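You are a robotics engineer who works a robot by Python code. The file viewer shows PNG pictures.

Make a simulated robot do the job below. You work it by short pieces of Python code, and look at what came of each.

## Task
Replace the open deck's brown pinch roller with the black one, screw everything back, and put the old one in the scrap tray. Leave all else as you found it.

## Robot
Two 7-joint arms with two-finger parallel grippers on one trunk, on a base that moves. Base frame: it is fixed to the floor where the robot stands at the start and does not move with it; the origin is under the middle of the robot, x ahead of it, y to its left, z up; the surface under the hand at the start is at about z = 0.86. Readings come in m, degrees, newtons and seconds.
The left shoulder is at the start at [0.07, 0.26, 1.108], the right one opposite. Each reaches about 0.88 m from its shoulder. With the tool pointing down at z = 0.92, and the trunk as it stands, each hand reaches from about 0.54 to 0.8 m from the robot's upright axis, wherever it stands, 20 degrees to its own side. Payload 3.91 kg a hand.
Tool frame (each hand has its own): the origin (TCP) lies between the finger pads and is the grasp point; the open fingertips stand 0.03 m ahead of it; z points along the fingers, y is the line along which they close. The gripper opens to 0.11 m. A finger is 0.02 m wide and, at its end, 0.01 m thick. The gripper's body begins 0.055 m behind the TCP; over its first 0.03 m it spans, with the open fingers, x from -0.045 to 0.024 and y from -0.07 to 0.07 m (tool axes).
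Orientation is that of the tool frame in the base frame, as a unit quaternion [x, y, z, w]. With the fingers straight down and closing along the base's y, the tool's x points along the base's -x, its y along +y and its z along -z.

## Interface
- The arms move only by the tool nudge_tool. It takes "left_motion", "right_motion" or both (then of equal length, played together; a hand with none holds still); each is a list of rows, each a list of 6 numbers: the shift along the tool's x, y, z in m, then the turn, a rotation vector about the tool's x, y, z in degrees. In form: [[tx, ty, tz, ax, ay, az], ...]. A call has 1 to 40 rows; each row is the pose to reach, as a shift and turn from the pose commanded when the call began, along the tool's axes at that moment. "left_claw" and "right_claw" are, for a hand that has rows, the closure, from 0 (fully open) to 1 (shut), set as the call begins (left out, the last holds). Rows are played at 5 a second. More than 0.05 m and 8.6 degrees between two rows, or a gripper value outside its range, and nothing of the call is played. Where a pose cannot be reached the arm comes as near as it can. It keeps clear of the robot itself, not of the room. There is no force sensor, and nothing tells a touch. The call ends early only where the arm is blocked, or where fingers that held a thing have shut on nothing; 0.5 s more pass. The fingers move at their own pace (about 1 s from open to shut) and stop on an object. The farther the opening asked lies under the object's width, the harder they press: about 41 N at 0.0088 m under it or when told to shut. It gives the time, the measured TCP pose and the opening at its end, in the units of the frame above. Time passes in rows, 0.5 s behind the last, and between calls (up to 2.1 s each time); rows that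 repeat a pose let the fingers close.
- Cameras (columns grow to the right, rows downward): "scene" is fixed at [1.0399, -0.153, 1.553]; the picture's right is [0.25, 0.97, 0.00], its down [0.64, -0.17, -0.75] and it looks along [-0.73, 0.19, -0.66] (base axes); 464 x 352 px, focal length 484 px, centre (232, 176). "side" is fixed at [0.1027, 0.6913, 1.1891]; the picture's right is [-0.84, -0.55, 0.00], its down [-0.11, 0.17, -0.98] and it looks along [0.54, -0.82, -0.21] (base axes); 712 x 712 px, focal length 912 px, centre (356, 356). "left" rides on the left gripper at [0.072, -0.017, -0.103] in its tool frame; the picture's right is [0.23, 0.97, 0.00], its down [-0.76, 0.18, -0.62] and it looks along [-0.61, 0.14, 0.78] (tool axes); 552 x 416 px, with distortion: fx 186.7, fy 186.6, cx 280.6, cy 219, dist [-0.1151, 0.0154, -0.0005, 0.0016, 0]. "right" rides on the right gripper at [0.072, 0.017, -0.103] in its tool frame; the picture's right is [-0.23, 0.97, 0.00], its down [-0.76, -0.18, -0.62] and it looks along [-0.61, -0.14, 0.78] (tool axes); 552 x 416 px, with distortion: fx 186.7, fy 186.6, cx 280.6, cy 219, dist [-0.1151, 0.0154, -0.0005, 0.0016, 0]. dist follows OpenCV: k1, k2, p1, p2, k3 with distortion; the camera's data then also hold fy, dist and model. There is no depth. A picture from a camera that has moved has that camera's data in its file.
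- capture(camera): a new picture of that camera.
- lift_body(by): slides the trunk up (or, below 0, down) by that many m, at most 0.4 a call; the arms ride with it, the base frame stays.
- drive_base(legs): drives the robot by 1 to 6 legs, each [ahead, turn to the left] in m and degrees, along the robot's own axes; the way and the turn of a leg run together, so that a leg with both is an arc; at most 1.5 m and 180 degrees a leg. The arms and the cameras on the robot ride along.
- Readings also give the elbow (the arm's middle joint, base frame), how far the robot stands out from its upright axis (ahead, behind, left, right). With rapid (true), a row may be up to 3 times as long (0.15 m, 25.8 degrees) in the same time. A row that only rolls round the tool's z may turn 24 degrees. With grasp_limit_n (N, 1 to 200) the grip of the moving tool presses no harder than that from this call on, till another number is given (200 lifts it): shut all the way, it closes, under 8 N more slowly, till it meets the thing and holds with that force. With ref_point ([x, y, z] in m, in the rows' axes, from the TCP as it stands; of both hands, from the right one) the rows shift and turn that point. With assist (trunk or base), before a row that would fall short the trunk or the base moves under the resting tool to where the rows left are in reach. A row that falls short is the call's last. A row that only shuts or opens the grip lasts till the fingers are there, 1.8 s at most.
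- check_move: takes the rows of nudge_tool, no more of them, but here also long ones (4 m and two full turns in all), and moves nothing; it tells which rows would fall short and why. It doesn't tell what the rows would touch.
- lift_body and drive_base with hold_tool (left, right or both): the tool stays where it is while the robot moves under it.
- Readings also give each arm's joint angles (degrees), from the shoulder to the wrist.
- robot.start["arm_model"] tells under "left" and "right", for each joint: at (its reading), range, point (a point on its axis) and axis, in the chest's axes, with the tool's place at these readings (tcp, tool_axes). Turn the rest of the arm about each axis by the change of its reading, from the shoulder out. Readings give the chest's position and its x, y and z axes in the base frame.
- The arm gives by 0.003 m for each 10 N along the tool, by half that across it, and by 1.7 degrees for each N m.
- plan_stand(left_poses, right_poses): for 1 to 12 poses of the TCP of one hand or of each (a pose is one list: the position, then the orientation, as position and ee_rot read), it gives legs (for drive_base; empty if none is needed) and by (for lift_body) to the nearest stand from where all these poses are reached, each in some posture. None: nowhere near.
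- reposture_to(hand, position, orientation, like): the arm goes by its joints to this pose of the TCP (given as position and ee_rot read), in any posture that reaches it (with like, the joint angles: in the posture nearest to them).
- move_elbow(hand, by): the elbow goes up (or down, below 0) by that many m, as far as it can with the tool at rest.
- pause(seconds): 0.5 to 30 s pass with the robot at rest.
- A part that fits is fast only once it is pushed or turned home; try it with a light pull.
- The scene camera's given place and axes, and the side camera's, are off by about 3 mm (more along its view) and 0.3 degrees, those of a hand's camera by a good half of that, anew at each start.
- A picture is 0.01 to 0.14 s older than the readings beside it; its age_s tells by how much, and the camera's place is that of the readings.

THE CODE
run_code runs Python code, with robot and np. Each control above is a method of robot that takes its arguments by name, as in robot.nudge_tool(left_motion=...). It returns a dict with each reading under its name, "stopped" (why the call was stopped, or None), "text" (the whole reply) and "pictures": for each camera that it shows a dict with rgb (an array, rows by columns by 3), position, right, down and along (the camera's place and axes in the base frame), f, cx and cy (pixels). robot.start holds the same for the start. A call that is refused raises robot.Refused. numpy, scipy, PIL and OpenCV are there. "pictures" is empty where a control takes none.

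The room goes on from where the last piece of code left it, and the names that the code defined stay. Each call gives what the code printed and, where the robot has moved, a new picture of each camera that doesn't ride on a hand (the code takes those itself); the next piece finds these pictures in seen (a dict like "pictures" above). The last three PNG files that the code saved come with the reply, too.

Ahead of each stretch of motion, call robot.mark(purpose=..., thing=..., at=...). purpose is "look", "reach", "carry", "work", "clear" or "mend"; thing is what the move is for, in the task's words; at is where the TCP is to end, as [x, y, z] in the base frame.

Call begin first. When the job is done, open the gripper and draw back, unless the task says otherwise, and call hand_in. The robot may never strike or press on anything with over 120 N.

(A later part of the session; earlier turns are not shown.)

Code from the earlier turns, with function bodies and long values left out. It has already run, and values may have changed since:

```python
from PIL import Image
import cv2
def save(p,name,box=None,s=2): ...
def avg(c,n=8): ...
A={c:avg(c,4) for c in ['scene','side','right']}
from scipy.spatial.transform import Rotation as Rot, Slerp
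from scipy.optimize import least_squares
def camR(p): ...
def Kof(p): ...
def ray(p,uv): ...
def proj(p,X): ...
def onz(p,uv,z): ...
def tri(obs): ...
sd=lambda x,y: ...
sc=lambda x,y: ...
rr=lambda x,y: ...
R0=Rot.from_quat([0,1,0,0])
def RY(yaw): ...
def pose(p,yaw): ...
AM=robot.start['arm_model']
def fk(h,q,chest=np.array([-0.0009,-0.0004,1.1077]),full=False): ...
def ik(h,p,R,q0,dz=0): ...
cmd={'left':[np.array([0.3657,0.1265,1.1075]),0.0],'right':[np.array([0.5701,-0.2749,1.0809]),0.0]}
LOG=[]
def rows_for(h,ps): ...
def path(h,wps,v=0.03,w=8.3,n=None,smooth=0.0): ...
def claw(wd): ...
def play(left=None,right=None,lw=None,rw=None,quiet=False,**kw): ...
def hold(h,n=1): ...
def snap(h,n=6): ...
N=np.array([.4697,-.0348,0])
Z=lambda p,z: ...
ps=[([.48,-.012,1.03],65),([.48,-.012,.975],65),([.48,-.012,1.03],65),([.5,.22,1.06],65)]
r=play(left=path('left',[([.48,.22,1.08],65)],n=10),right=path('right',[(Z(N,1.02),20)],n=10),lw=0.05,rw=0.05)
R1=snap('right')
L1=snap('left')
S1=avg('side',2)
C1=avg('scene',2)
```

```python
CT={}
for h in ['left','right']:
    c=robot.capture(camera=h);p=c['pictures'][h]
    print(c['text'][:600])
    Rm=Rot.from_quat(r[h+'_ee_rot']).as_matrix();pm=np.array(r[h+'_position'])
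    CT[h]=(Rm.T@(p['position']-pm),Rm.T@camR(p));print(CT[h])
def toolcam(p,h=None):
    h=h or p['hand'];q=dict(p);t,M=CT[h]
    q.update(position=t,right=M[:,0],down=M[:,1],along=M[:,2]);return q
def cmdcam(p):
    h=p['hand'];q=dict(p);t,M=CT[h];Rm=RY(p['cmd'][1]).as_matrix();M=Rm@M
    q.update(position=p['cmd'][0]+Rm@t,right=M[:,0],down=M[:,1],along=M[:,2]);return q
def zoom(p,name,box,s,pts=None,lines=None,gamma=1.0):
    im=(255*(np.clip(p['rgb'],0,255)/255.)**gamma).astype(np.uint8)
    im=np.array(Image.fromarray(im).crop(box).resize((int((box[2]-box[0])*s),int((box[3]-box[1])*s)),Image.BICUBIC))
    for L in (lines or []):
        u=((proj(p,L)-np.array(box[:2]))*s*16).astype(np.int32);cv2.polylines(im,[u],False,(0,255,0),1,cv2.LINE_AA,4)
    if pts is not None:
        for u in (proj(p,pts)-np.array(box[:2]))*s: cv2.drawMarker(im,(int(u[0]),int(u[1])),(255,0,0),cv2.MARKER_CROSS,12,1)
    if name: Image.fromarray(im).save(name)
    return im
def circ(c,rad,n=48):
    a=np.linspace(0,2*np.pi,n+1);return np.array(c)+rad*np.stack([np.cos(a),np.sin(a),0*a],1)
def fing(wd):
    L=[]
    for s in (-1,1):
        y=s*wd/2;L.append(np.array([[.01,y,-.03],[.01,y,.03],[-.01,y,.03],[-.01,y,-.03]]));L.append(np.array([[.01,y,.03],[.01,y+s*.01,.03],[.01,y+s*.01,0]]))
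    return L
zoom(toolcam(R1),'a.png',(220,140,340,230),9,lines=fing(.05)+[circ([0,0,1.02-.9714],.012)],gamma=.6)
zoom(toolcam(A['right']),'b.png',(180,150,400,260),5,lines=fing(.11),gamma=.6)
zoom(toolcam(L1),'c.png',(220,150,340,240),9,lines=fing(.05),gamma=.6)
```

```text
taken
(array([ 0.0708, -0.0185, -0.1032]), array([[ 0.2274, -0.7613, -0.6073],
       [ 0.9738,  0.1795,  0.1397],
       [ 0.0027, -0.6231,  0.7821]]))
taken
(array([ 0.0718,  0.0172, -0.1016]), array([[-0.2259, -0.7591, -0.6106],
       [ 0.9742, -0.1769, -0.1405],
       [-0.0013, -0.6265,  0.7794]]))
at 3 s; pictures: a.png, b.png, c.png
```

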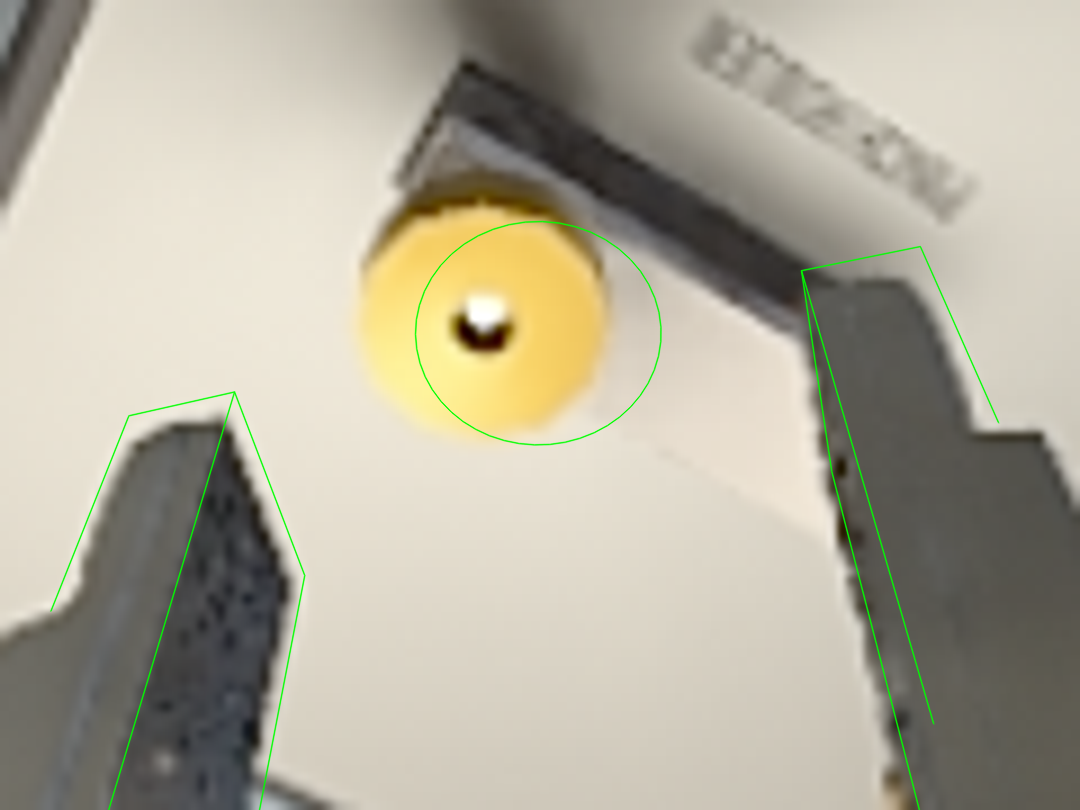

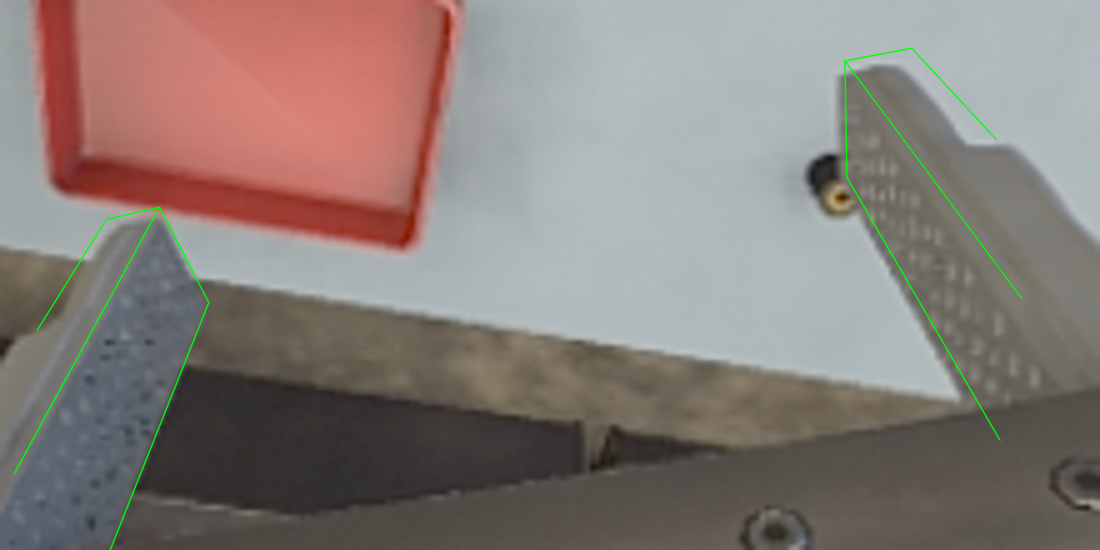

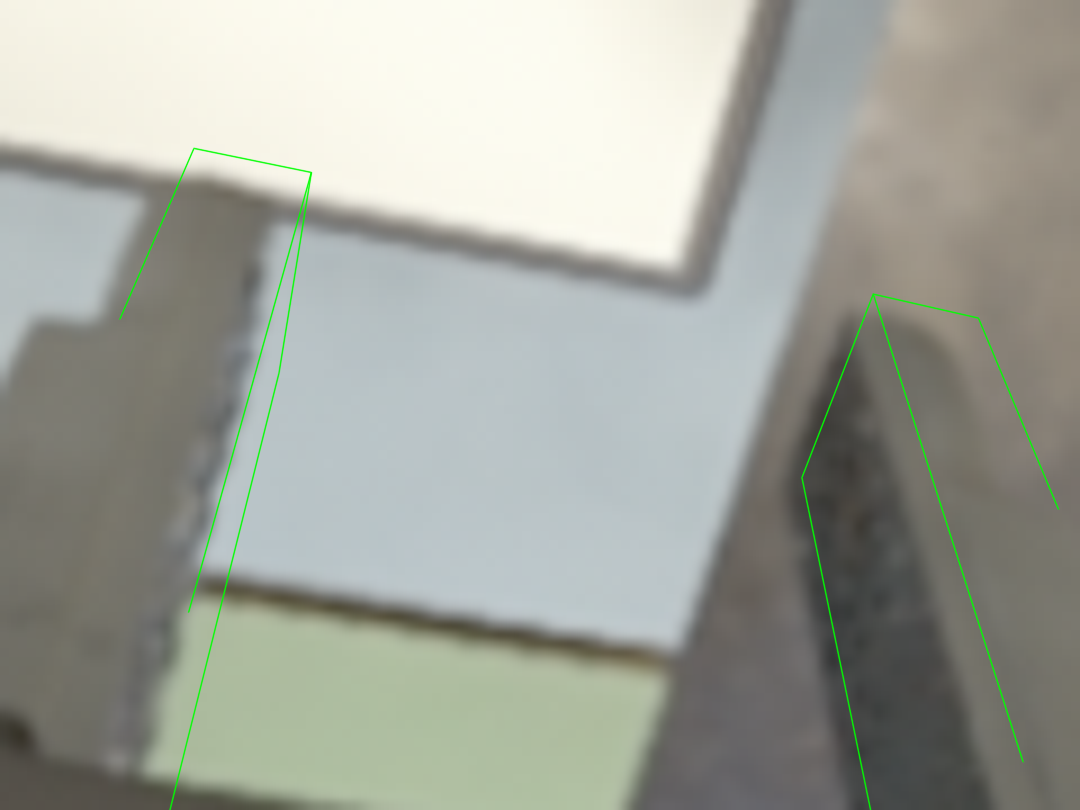

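```python
def nomCT(s):
    M=np.array([[-.2265*s,-.7605,-.6085],[.974,-.1775*s,-.141*s],[0,-.6247,.781]]);u,_,vt=np.linalg.svd(M)
    return (np.array([.072,.017*s,-.103]),u@vt)
CT={'right':nomCT(1),'left':nomCT(-1)}
def W(c,L): return [c[0]+RY(c[1]).apply(l) for l in L]
def fbox(wd):
    L=[]
    for s in (-1,1):
        y=s*wd/2;y2=y+s*.01
        L.append(np.array([[.01,y,.03],[-.01,y,.03],[-.01,y2,.03],[.01,y2,.03],[.01,y,.03]]))
        for x in (-.01,.01):
            for yy in (y,y2): L.append(np.array([[x,yy,.03],[x,yy,0]]))
    return L
zoom(S1,'a.png',(420,330,490,430),10,lines=W(cmd['right'],fbox(.05))+[circ(Z(N,.9714),.0125)],gamma=.6)
zoom(C1,'b.png',(185,160,255,230),14,lines=W(cmd['right'],fbox(.05))+[circ(Z(N,.9714),.0125)],gamma=.6)
zoom(C1,'c.png',(185,160,255,230),14,gamma=.6)
```

```text
at 3 s; pictures: a.png, b.png, c.png
```

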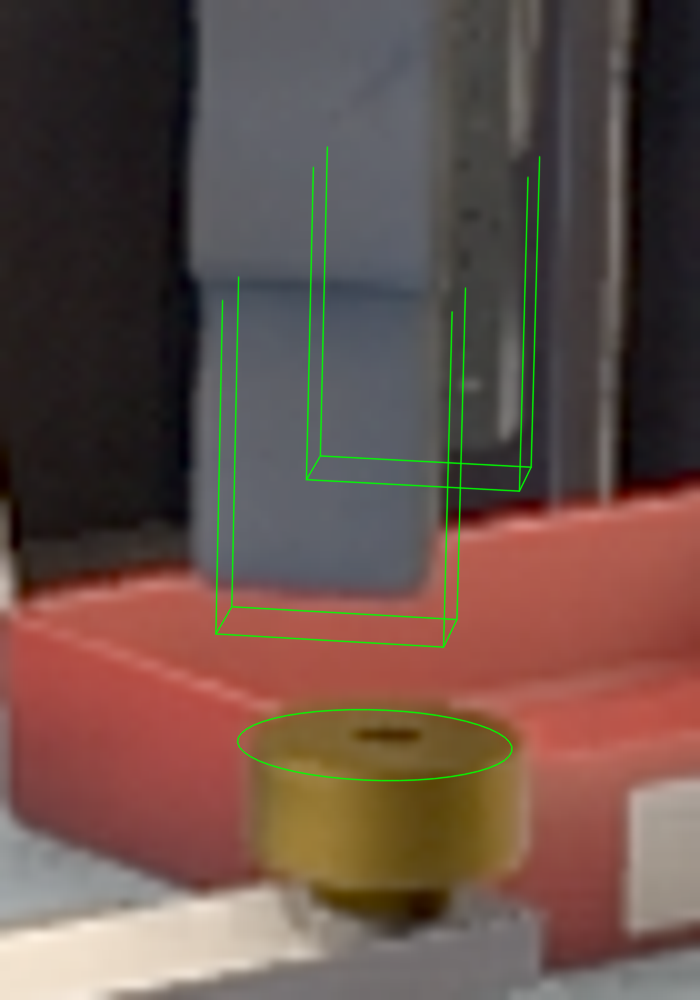

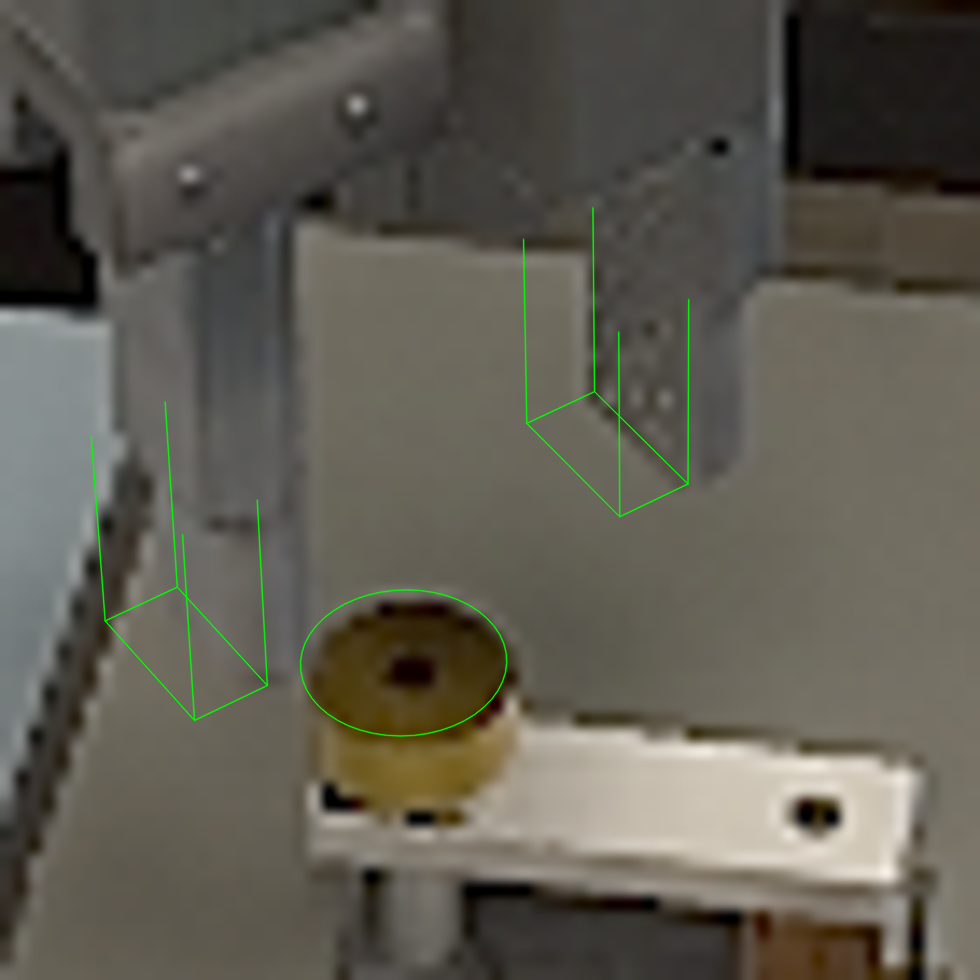

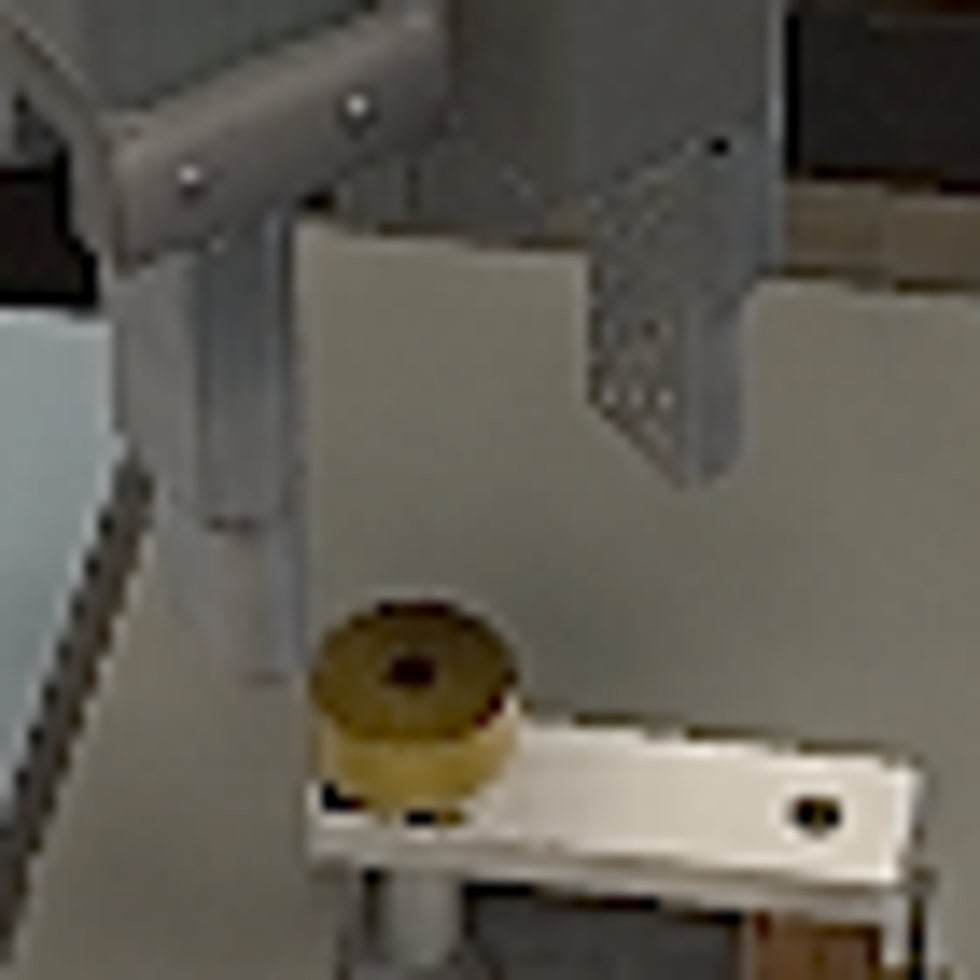

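```python
OFF={'side':np.array([-2.0,-4.4]),'scene':np.array([4.3,-1.8]),'right':np.array([-0.9,1.5]),'left':np.array([-3,2.5])}
def cor(p,c):
    q=dict(p);q['cx']=p['cx']+OFF[c][0];q['cy']=p['cy']+OFF[c][1];return q
S=cor(S1,'side');C=cor(C1,'scene');H=cor(cmdcam(R1),'right')
print(tri([(S,(458.6,403.5)),(C,(214.3,207.9))]))
print(tri([(S,(458.6,403.5)),(C,(214.3,207.9)),(H,(220+484/9,140+323/9))]))
print(tri([(S,(458.6,403.5)),(H,(220+484/9,140+323/9))]))
for n,a,b in [('pin hole',(297,432),(675,395)),('corner near +y',(268,485),(778,345)),('corner far +y',(137,425),(757,462)),('capstan base',(175,772),(778,582)),('capstan top',(175,552),(780,455))]:
    print(n,tri([(S,sd(*a)),(C,sc(*b))]))
for h in ['left','right']:
    p,R=fk(h,np.array(r[h+'_joint angles']),np.array(r['chest position']));print(p,(R*RY(cmd[h][1]).inv()).as_rotvec(degrees=True))
print(r['text'])
```

```text
(array([ 0.4695, -0.0414,  0.9668]), [0.21, 0.21])
(array([ 0.4694, -0.0407,  0.9669]), [0.06, 0.77, 0.79])
(array([ 0.4692, -0.04  ,  0.9671]), [0.23, 0.23])
pin hole (array([0.4903, 0.0039, 0.9508]), [0.1, 0.1])
corner near +y (array([0.485 , 0.0184, 0.9505]), [0.16, 0.16])
corner far +y (array([0.5033, 0.0104, 0.9508]), [0.32, 0.32])
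capstan base (array([0.4964, 0.0154, 0.9207]), [0.62, 0.62])
capstan top (array([0.4955, 0.0161, 0.942 ]), [0.11, 0.11])
[0.4789 0.2189 1.0796] [-0.2086  0.0747 -0.2154]
[ 0.4698 -0.0351  1.0213] [-0.2673 -0.1088 -0.3176]
time: 2.7
left_position: [0.4789, 0.2198, 1.08]
left_ee_rot: [-0.536, 0.844, 0.001, -0.002]
left_gripper_width: 0.0505
left_joint angles: [139.1, 26.6, -119.5, 107.3, -72.6, 39.7, -129.8]
left_elbow: [0.3111, 0.4024, 1.3641]
right_position: [0.4706, -0.0349, 1.0212]
right_ee_rot: [-0.172, 0.985, -0.003, -0.001]
right_gripper_width: 0.0501
right_joint angles: [127.3, 4.4, -108.3, 100.1, -68.5, 33.9, 166.4]
right_elbow: [0.3774, -0.2598, 1.3302]
left joints allow a turn about the tool's z of: [40.0, -300.0]
right joints allow a turn about the tool's z of: [10.0, -350.0]
trunk travel left (down, up): [-0.618, 0.322]
robot x, y, heading: [-0.003, -0.0026, -0.2]
stands out: [0.541, 0.284, 0.48, 0.33]
chest position: [-0.0012, -0.0009, 1.1074]
chest axes: [[1.0, 0.0, 0.0001], [0.0, 1.0, 0.0006], [-0.0001, -0.0006, 1.0]]
at 3 s; pictures: none, as the robot has not moved
```

```python
N=np.array([.4693,-.0403,0])
robot.mark(purpose='reach',thing='thumb nut of the pinch roller',at=[.4693,-.0403,.984])
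r=play(right=path('right',[(Z(N,1.003),20),(Z(N,.984),20)],v=0.01),rw=0.04)
def look(h='right'):
    return snap(h),cor(snap('side',2),'side'),cor(snap('scene',2),'scene')
R2,S2,C2=look()
zoom(cor(toolcam(R2),'right'),'a.png',(230,150,330,240),10,lines=fing(.04)+[circ([0,0,.984-.967],.013)],pts=[[0,0,.017]],gamma=.8)
zoom(S2,'b.png',(390,360,500,480),9,lines=W(cmd['right'],fbox(.04)),gamma=.6)
zoom(C2,'c.png',(185,170,255,240),14,lines=W(cmd['right'],fbox(.04)),gamma=.6)
```

```text
right cmd [ 0.4693 -0.0403  0.984 ] 20.0 err mm [ 0.6 -0.7  2.4] rot [-0.36  0.05 -0.19] w 0.0402 q [123.4, 5.3, -108.9, 103.2, -67.3, 28.8, 168.2] chest z 1.1074
at 4 s; pictures: scene, side, a.png, b.png, c.png
```

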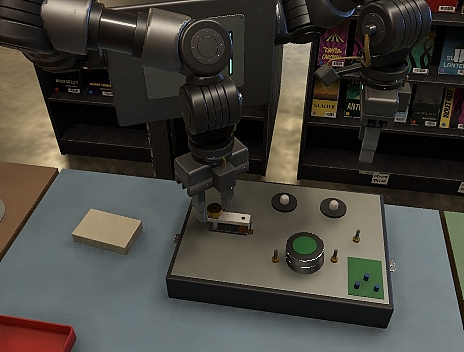

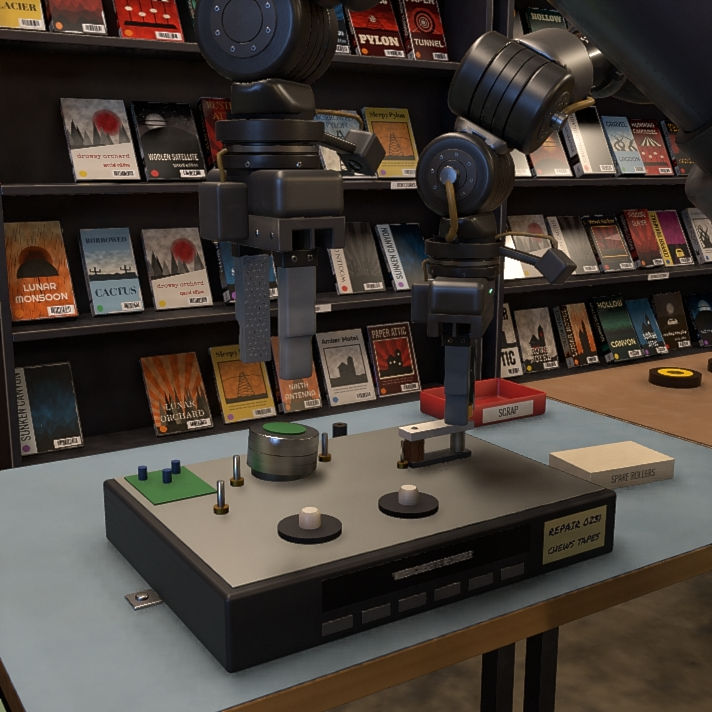

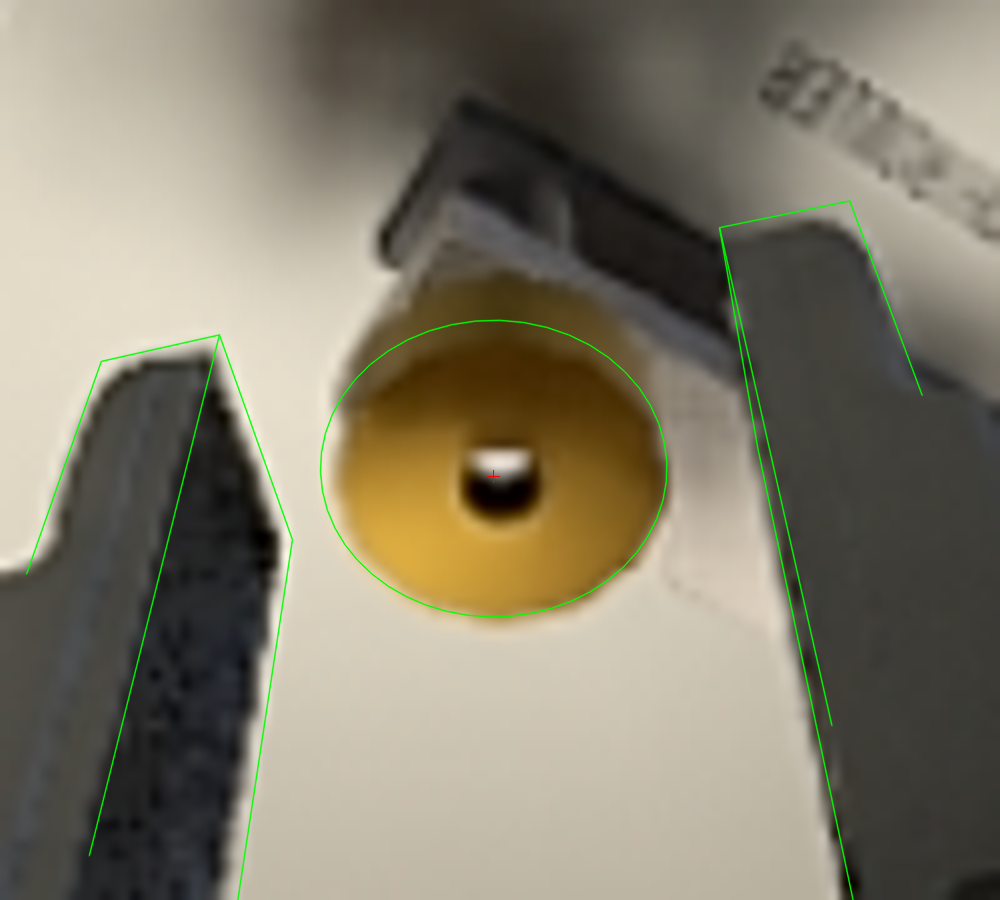

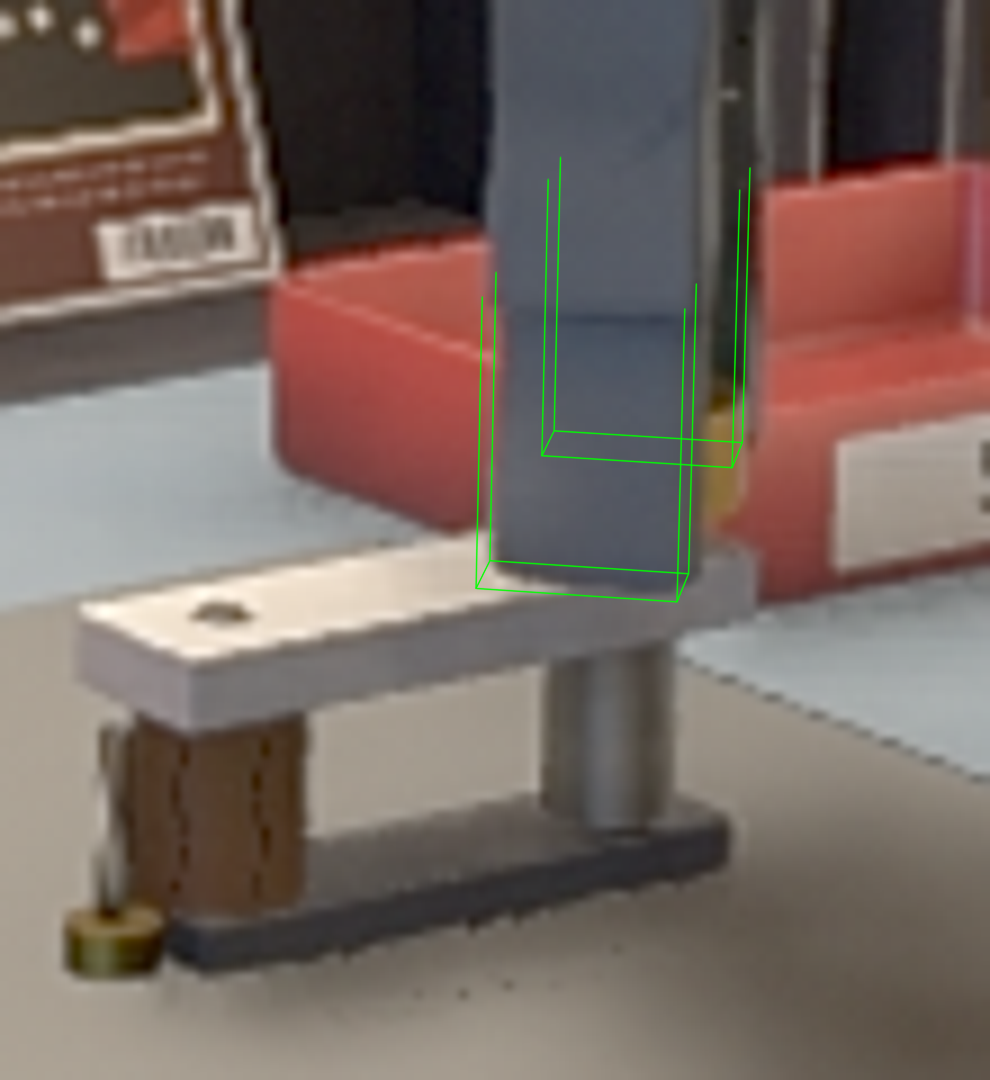

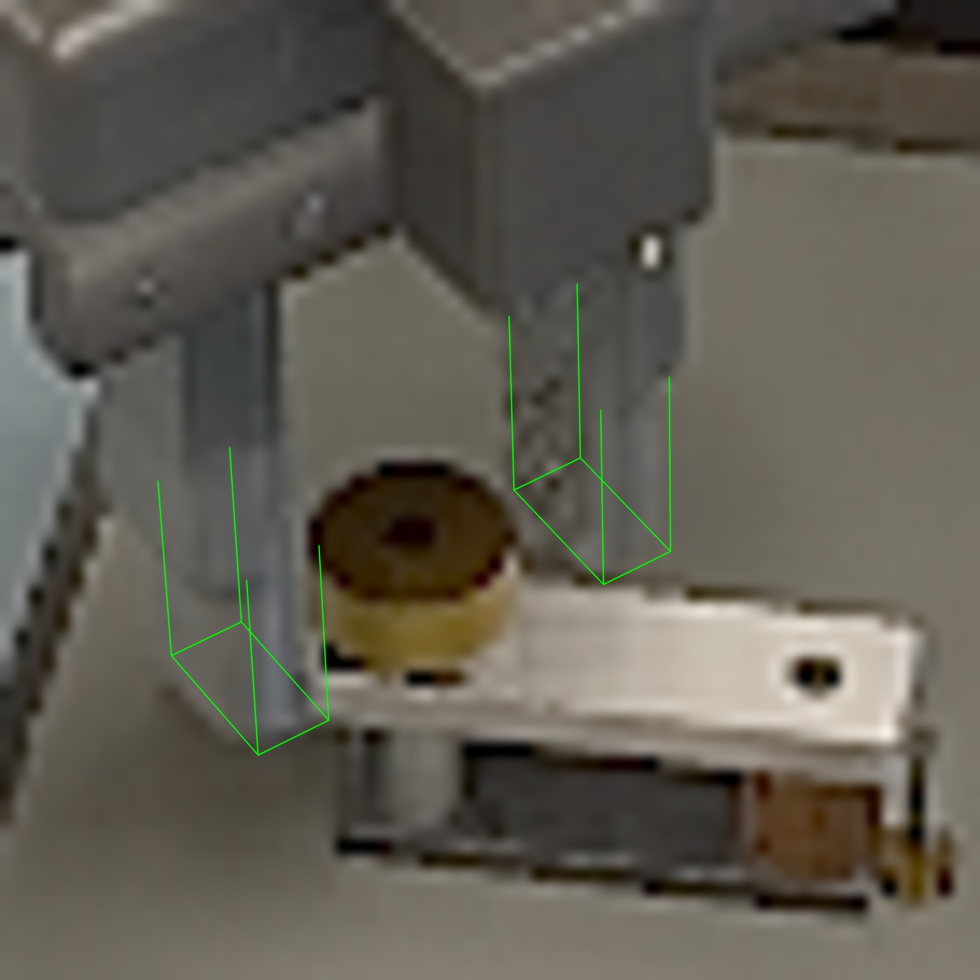

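```python
R3,S3,C3=look()
def shift(a,b,box):
    x0,y0,x1,y1=box
    ga=a['rgb'].mean(2).astype(np.float32);gb=b['rgb'].mean(2).astype(np.float32)
    m=np.array([[1,0,x0],[0,1,y0]],np.float32)
    cc,m=cv2.findTransformECC(ga[y0:y1,x0:x1].copy(),gb,m,cv2.MOTION_TRANSLATION,(3,200,1e-6),None,1)
    return (m[:,2]-[x0,y0]).round(2),round(cc,3)
print(shift(R2,R3,(262,175,298,212)),shift(S2,S3,(420,270,490,340)))
print(R2['position'],R3['position'],cmdcam(R2)['position'])
print(R1['position'],cmdcam(R1)['position'])
p,R=fk('right',np.array(r['right_joint angles']),np.array(r['chest position']));print(p-cmd['right'][0],(R*RY(20).inv()).as_rotvec(degrees=True),r['chest position'],r['chest axes'])
print(robot.capture(camera='side').keys())
zoom(S3,'b.png',(390,360,500,480),9,lines=W(cmd['right'],fbox(.04)),gamma=.6);
```

```text
(array([ 0., -0.]), 1.0) (array([ 0.01, -0.  ]), 1.0)
[ 0.3961 -0.0488  1.0874] [ 0.3961 -0.0488  1.0874] [ 0.3958 -0.049   1.087 ]
[ 0.3973 -0.0424  1.1229] [ 0.3962 -0.0435  1.123 ]
[-0.0008  0.      0.0019] [-0.2175 -0.1134 -0.1028] [-0.0006, -0.0003, 1.1074] [[1.0, 0.0, -0.0004], [0.0, 1.0, 0.0], [0.0004, 0.0, 1.0]]
dict_keys(['stopped', 'text', 'taken', 'pictures'])
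at 4 s; pictures: b.png
```

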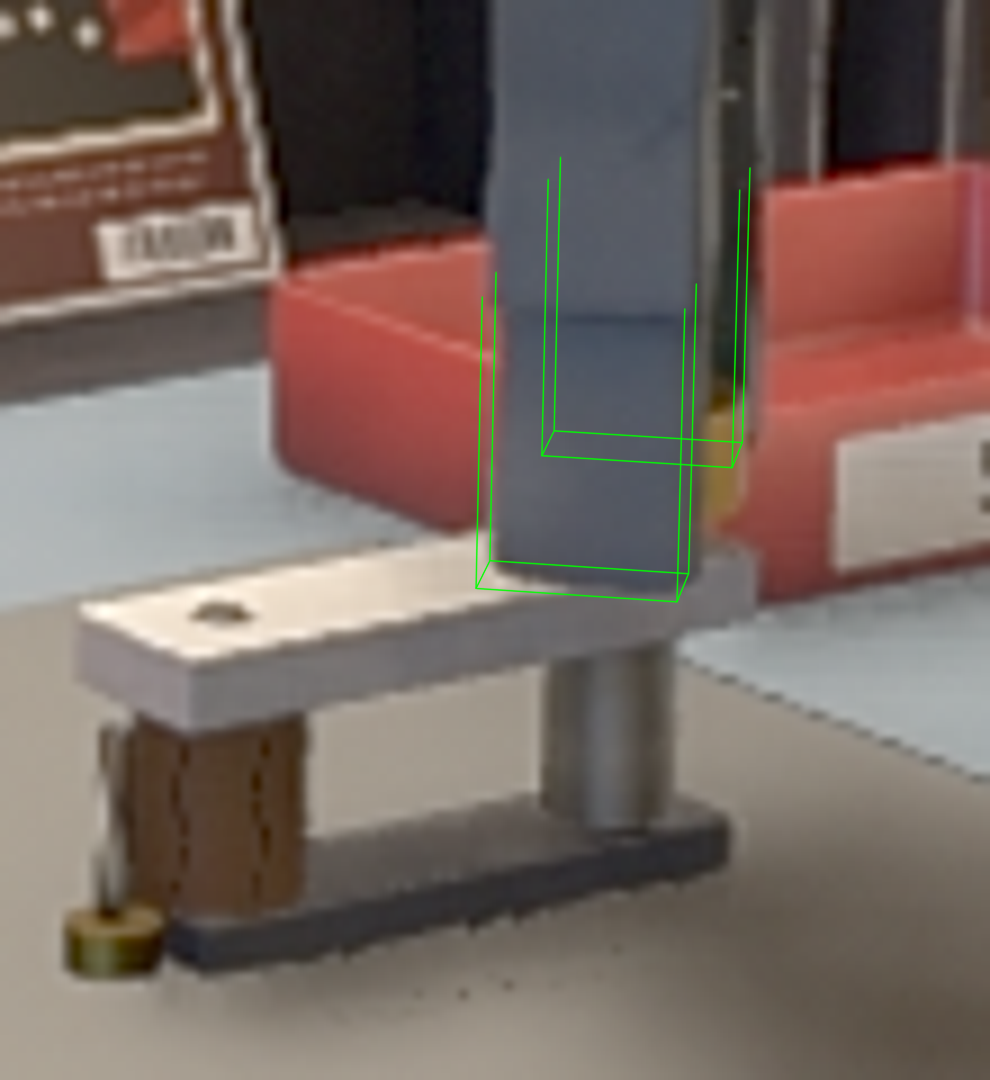

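```python
N=np.array([.4701,-.0396,0])
robot.mark(purpose='work',thing='thumb nut: unscrew',at=[.4701,-.0396,.9835])
r=play(right=[(Z(N,.9835),20)]*3,rw=0.0,grasp_limit_n=30)
G0=look()
print(r['right_gripper_width'])
r=play(right=path('right',[(Z(N,.9835),185)],w=21))
G1=look()
def show(G,wd,ztop=.967,gam=.7):
    Rr,Ss,Cc=G
    zoom(cor(toolcam(Rr),Rr['hand']),'a.png',(230,150,330,240),10,pts=[[0,0,Rr['cmd'][0][2]-ztop]],gamma=gam)
    zoom(Ss,'b.png',(390,360,500,480),9,gamma=.6)
    zoom(Cc,'c.png',(190,175,265,245),13,gamma=.6)
show(G1,.025)
zoom(cor(toolcam(G0[0]),'right'),'c.png',(230,150,330,240),10,pts=[[0,0,.0165]],gamma=.7);
```

```text
right cmd [ 0.4701 -0.0396  0.9835] 20.0 err mm [-0.2  0.5  1.4] rot [-0.43 -0.19 -0.3 ] w 0.0254 q [123.3, 5.1, -109.0, 102.9, -67.4, 28.7, 168.2] chest z 1.1074
0.0254
right cmd [ 0.4701 -0.0396  0.9835] 185.0 err mm [1.6 0.8 1.1] rot [ 0.23 -0.1  -0.07] w 0.0249 q [134.4, 0.5, -126.6, 105.4, -44.0, 34.1, 9.6] chest z 1.1074
at 7 s; pictures: scene, side, a.png, b.png, c.png
```

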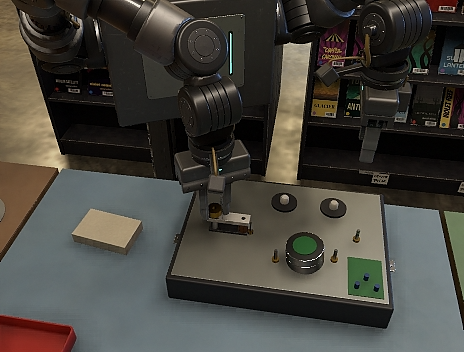

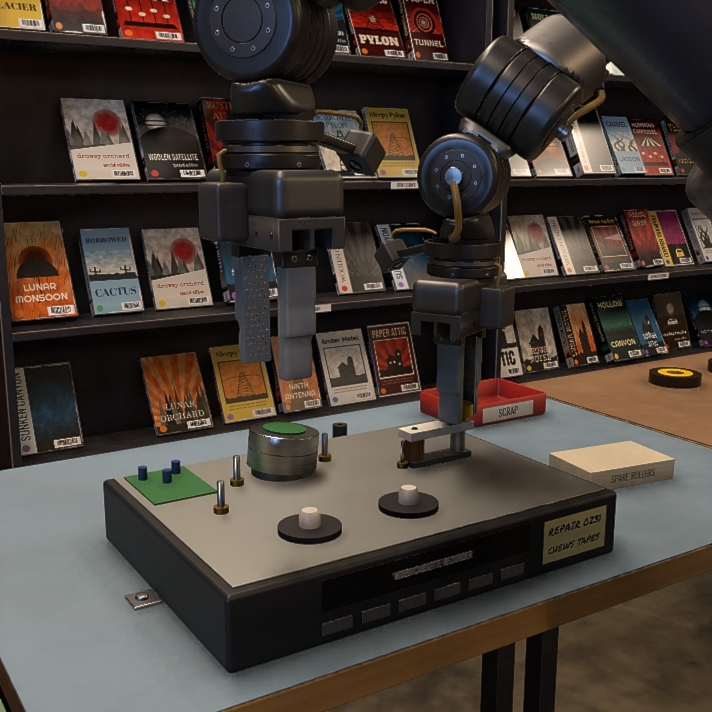

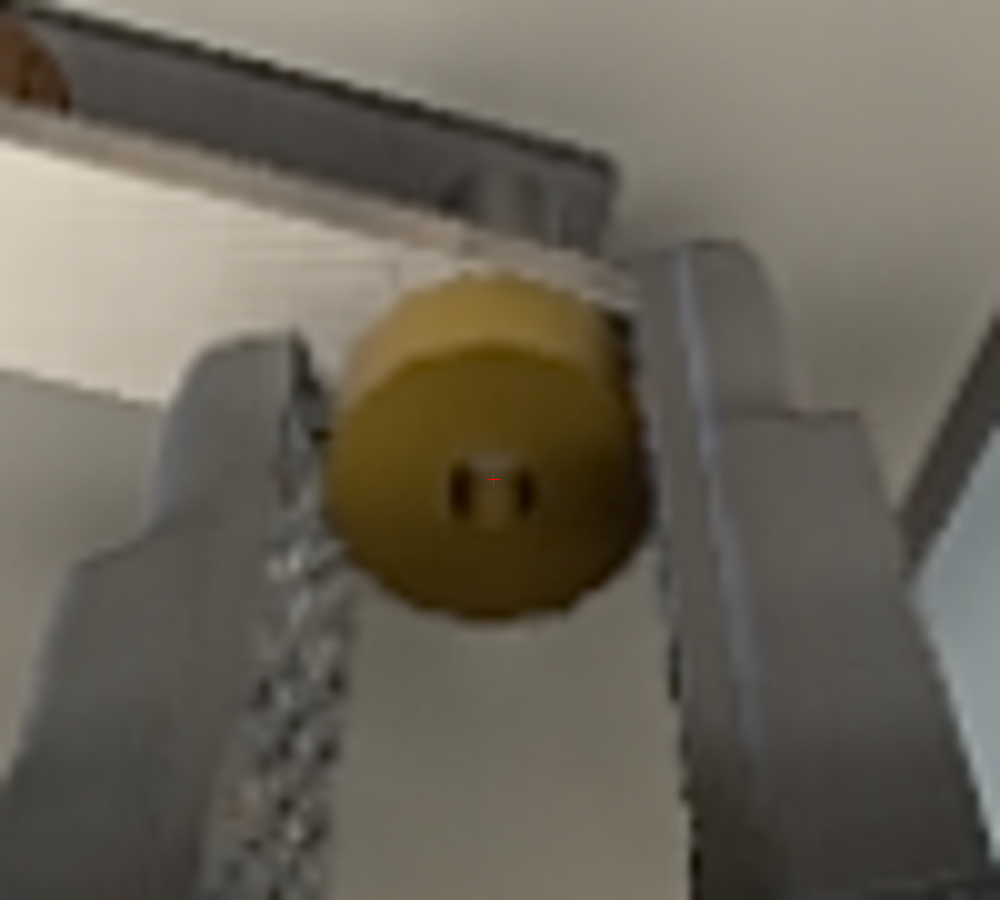

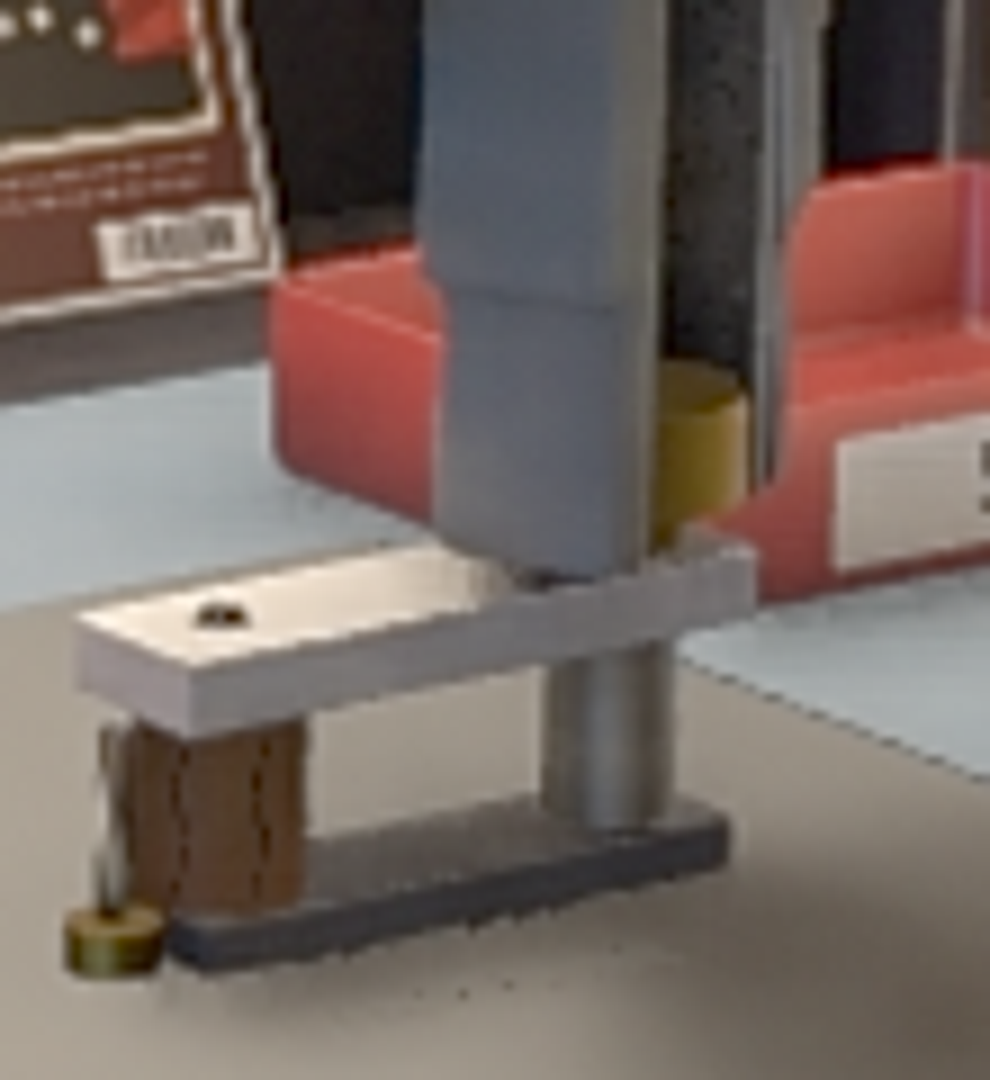

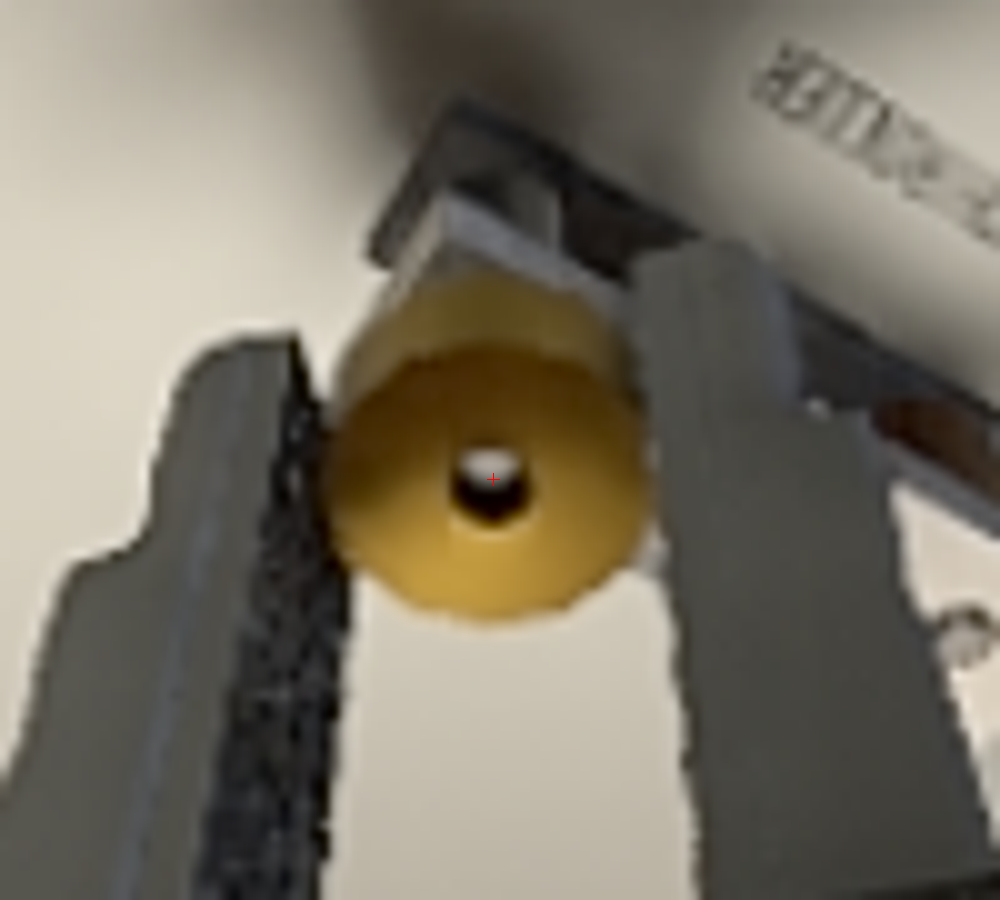

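```python
try:
    r=play(right=path('right',[(Z(N,.9855),350)],w=21))
except robot.Refused as e:
    print(e)
    r=play(right=[(Z(N,.9850),190)]+[(Z(N,.9850),y) for y in np.linspace(210,350,8)])
G2=look();show(G2,.025,.969)
def strip(Gs,idx,box,s,name,gamma=.6):
    Image.fromarray(np.concatenate([zoom(G[idx],None,box,s,gamma=gamma) for G in Gs],1)).save(name)
strip([(0,S1),G0,G1,G2],1,(438,385,480,445),8,'c.png')
```

```text
right cmd [ 0.4701 -0.0396  0.9855] 350.0 err mm [0.6 0.  0.1] rot [-0.1   0.12  0.02] w 0.0249 q [137.1, -1.7, -131.3, 105.8, -37.5, 35.4, -153.4] chest z 1.108
at 9 s; pictures: scene, side, a.png, b.png, c.png
```

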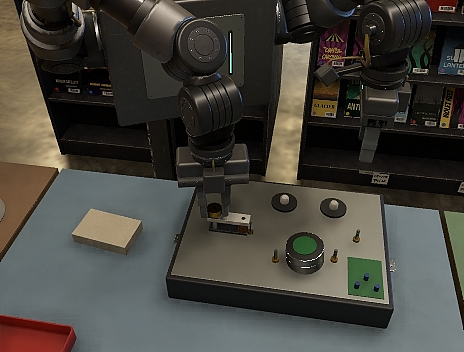

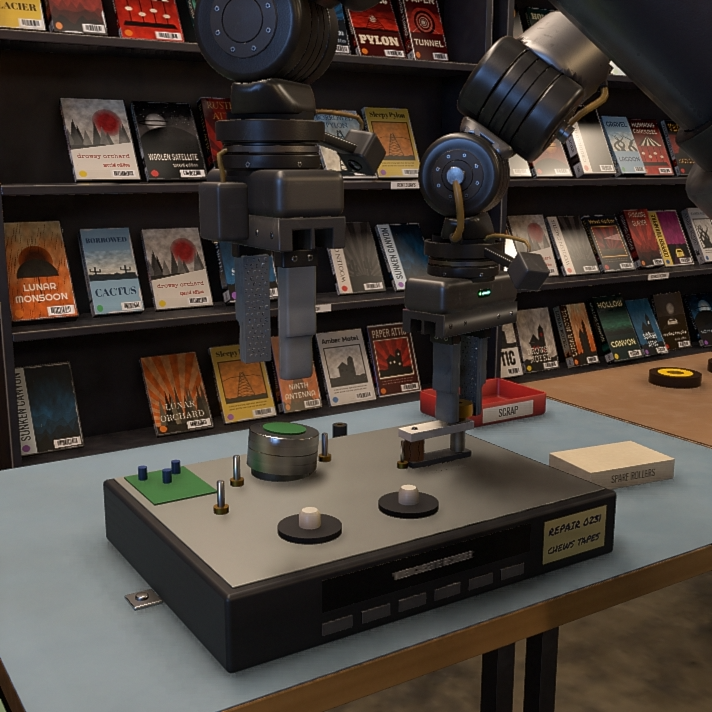

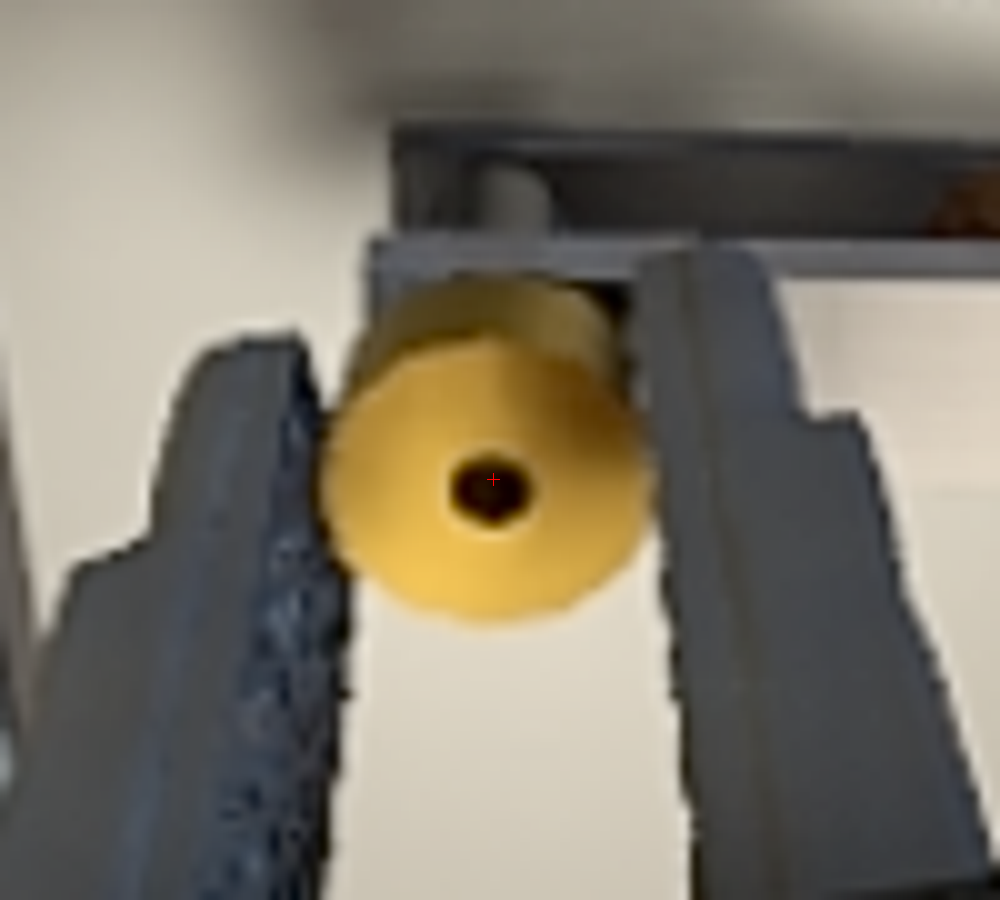

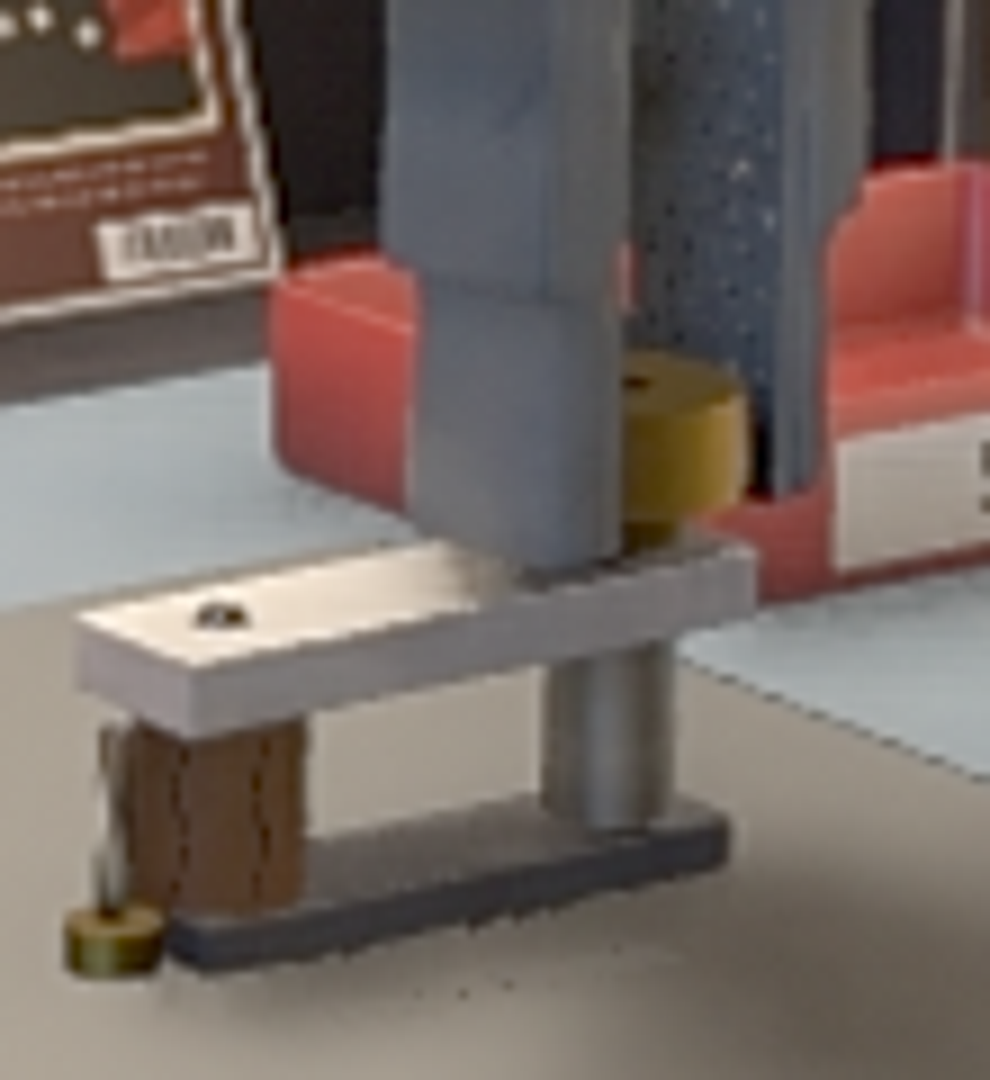

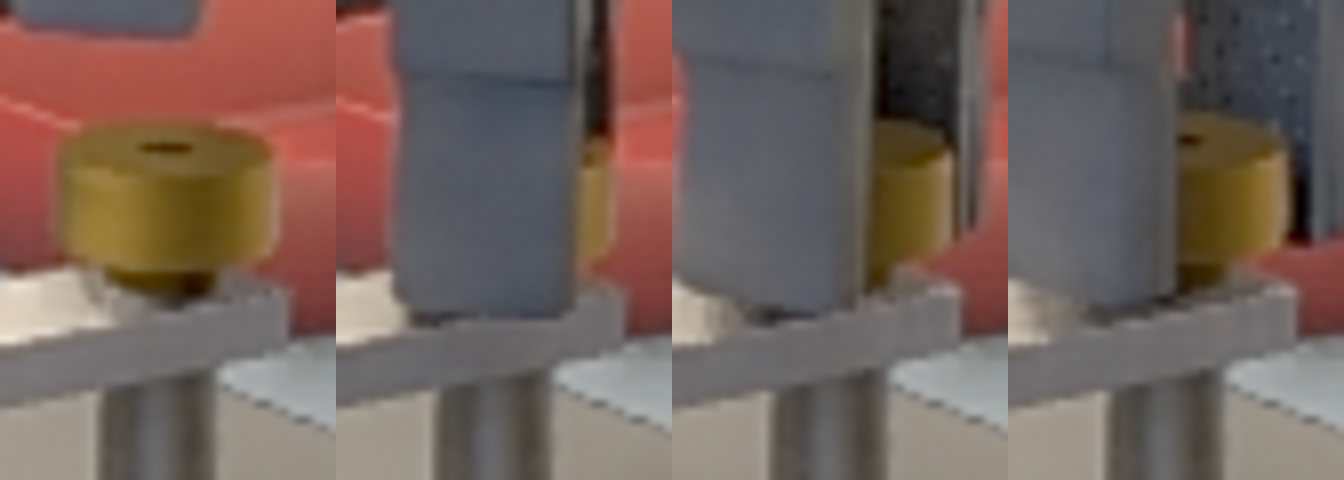

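```python
turned=330.;ST=[]
def unscrew():
    global turned
    z0=.9835+turned/360*.001
    r=play(right=hold('right')+path('right',[(Z(N,z0),30)],w=23.7),rw=0.034)
    Go=look()
    r=play(right=hold('right')+path('right',[(Z(N,z0+.00092+.0015),360)],w=23.7),rw=0.0)
    turned+=330;G=look();ST.append((Go,G,turned,r));return G
G=unscrew()
show(G,.025,.970)
strip([(0,S1),G2,ST[-1][0],G],1,(438,385,480,445),8,'c.png')
```

```text
right cmd [ 0.4701 -0.0396  0.9844] 30.0 err mm [0.7 0.2 0.8] rot [-0.3  -0.2  -0.45] w 0.0341 q [121.7, 5.6, -106.4, 102.5, -70.4, 27.8, 157.5] chest z 1.1076
right cmd [ 0.4701 -0.0396  0.9868] 360.0 err mm [ 1.  -0.1 -0.9] rot [-0.   -0.23  0.11] w 0.025 q [137.6, -2.0, -131.8, 106.0, -36.7, 35.2, -163.0] chest z 1.1076
at 17 s; pictures: scene, side, a.png, b.png, c.png
```

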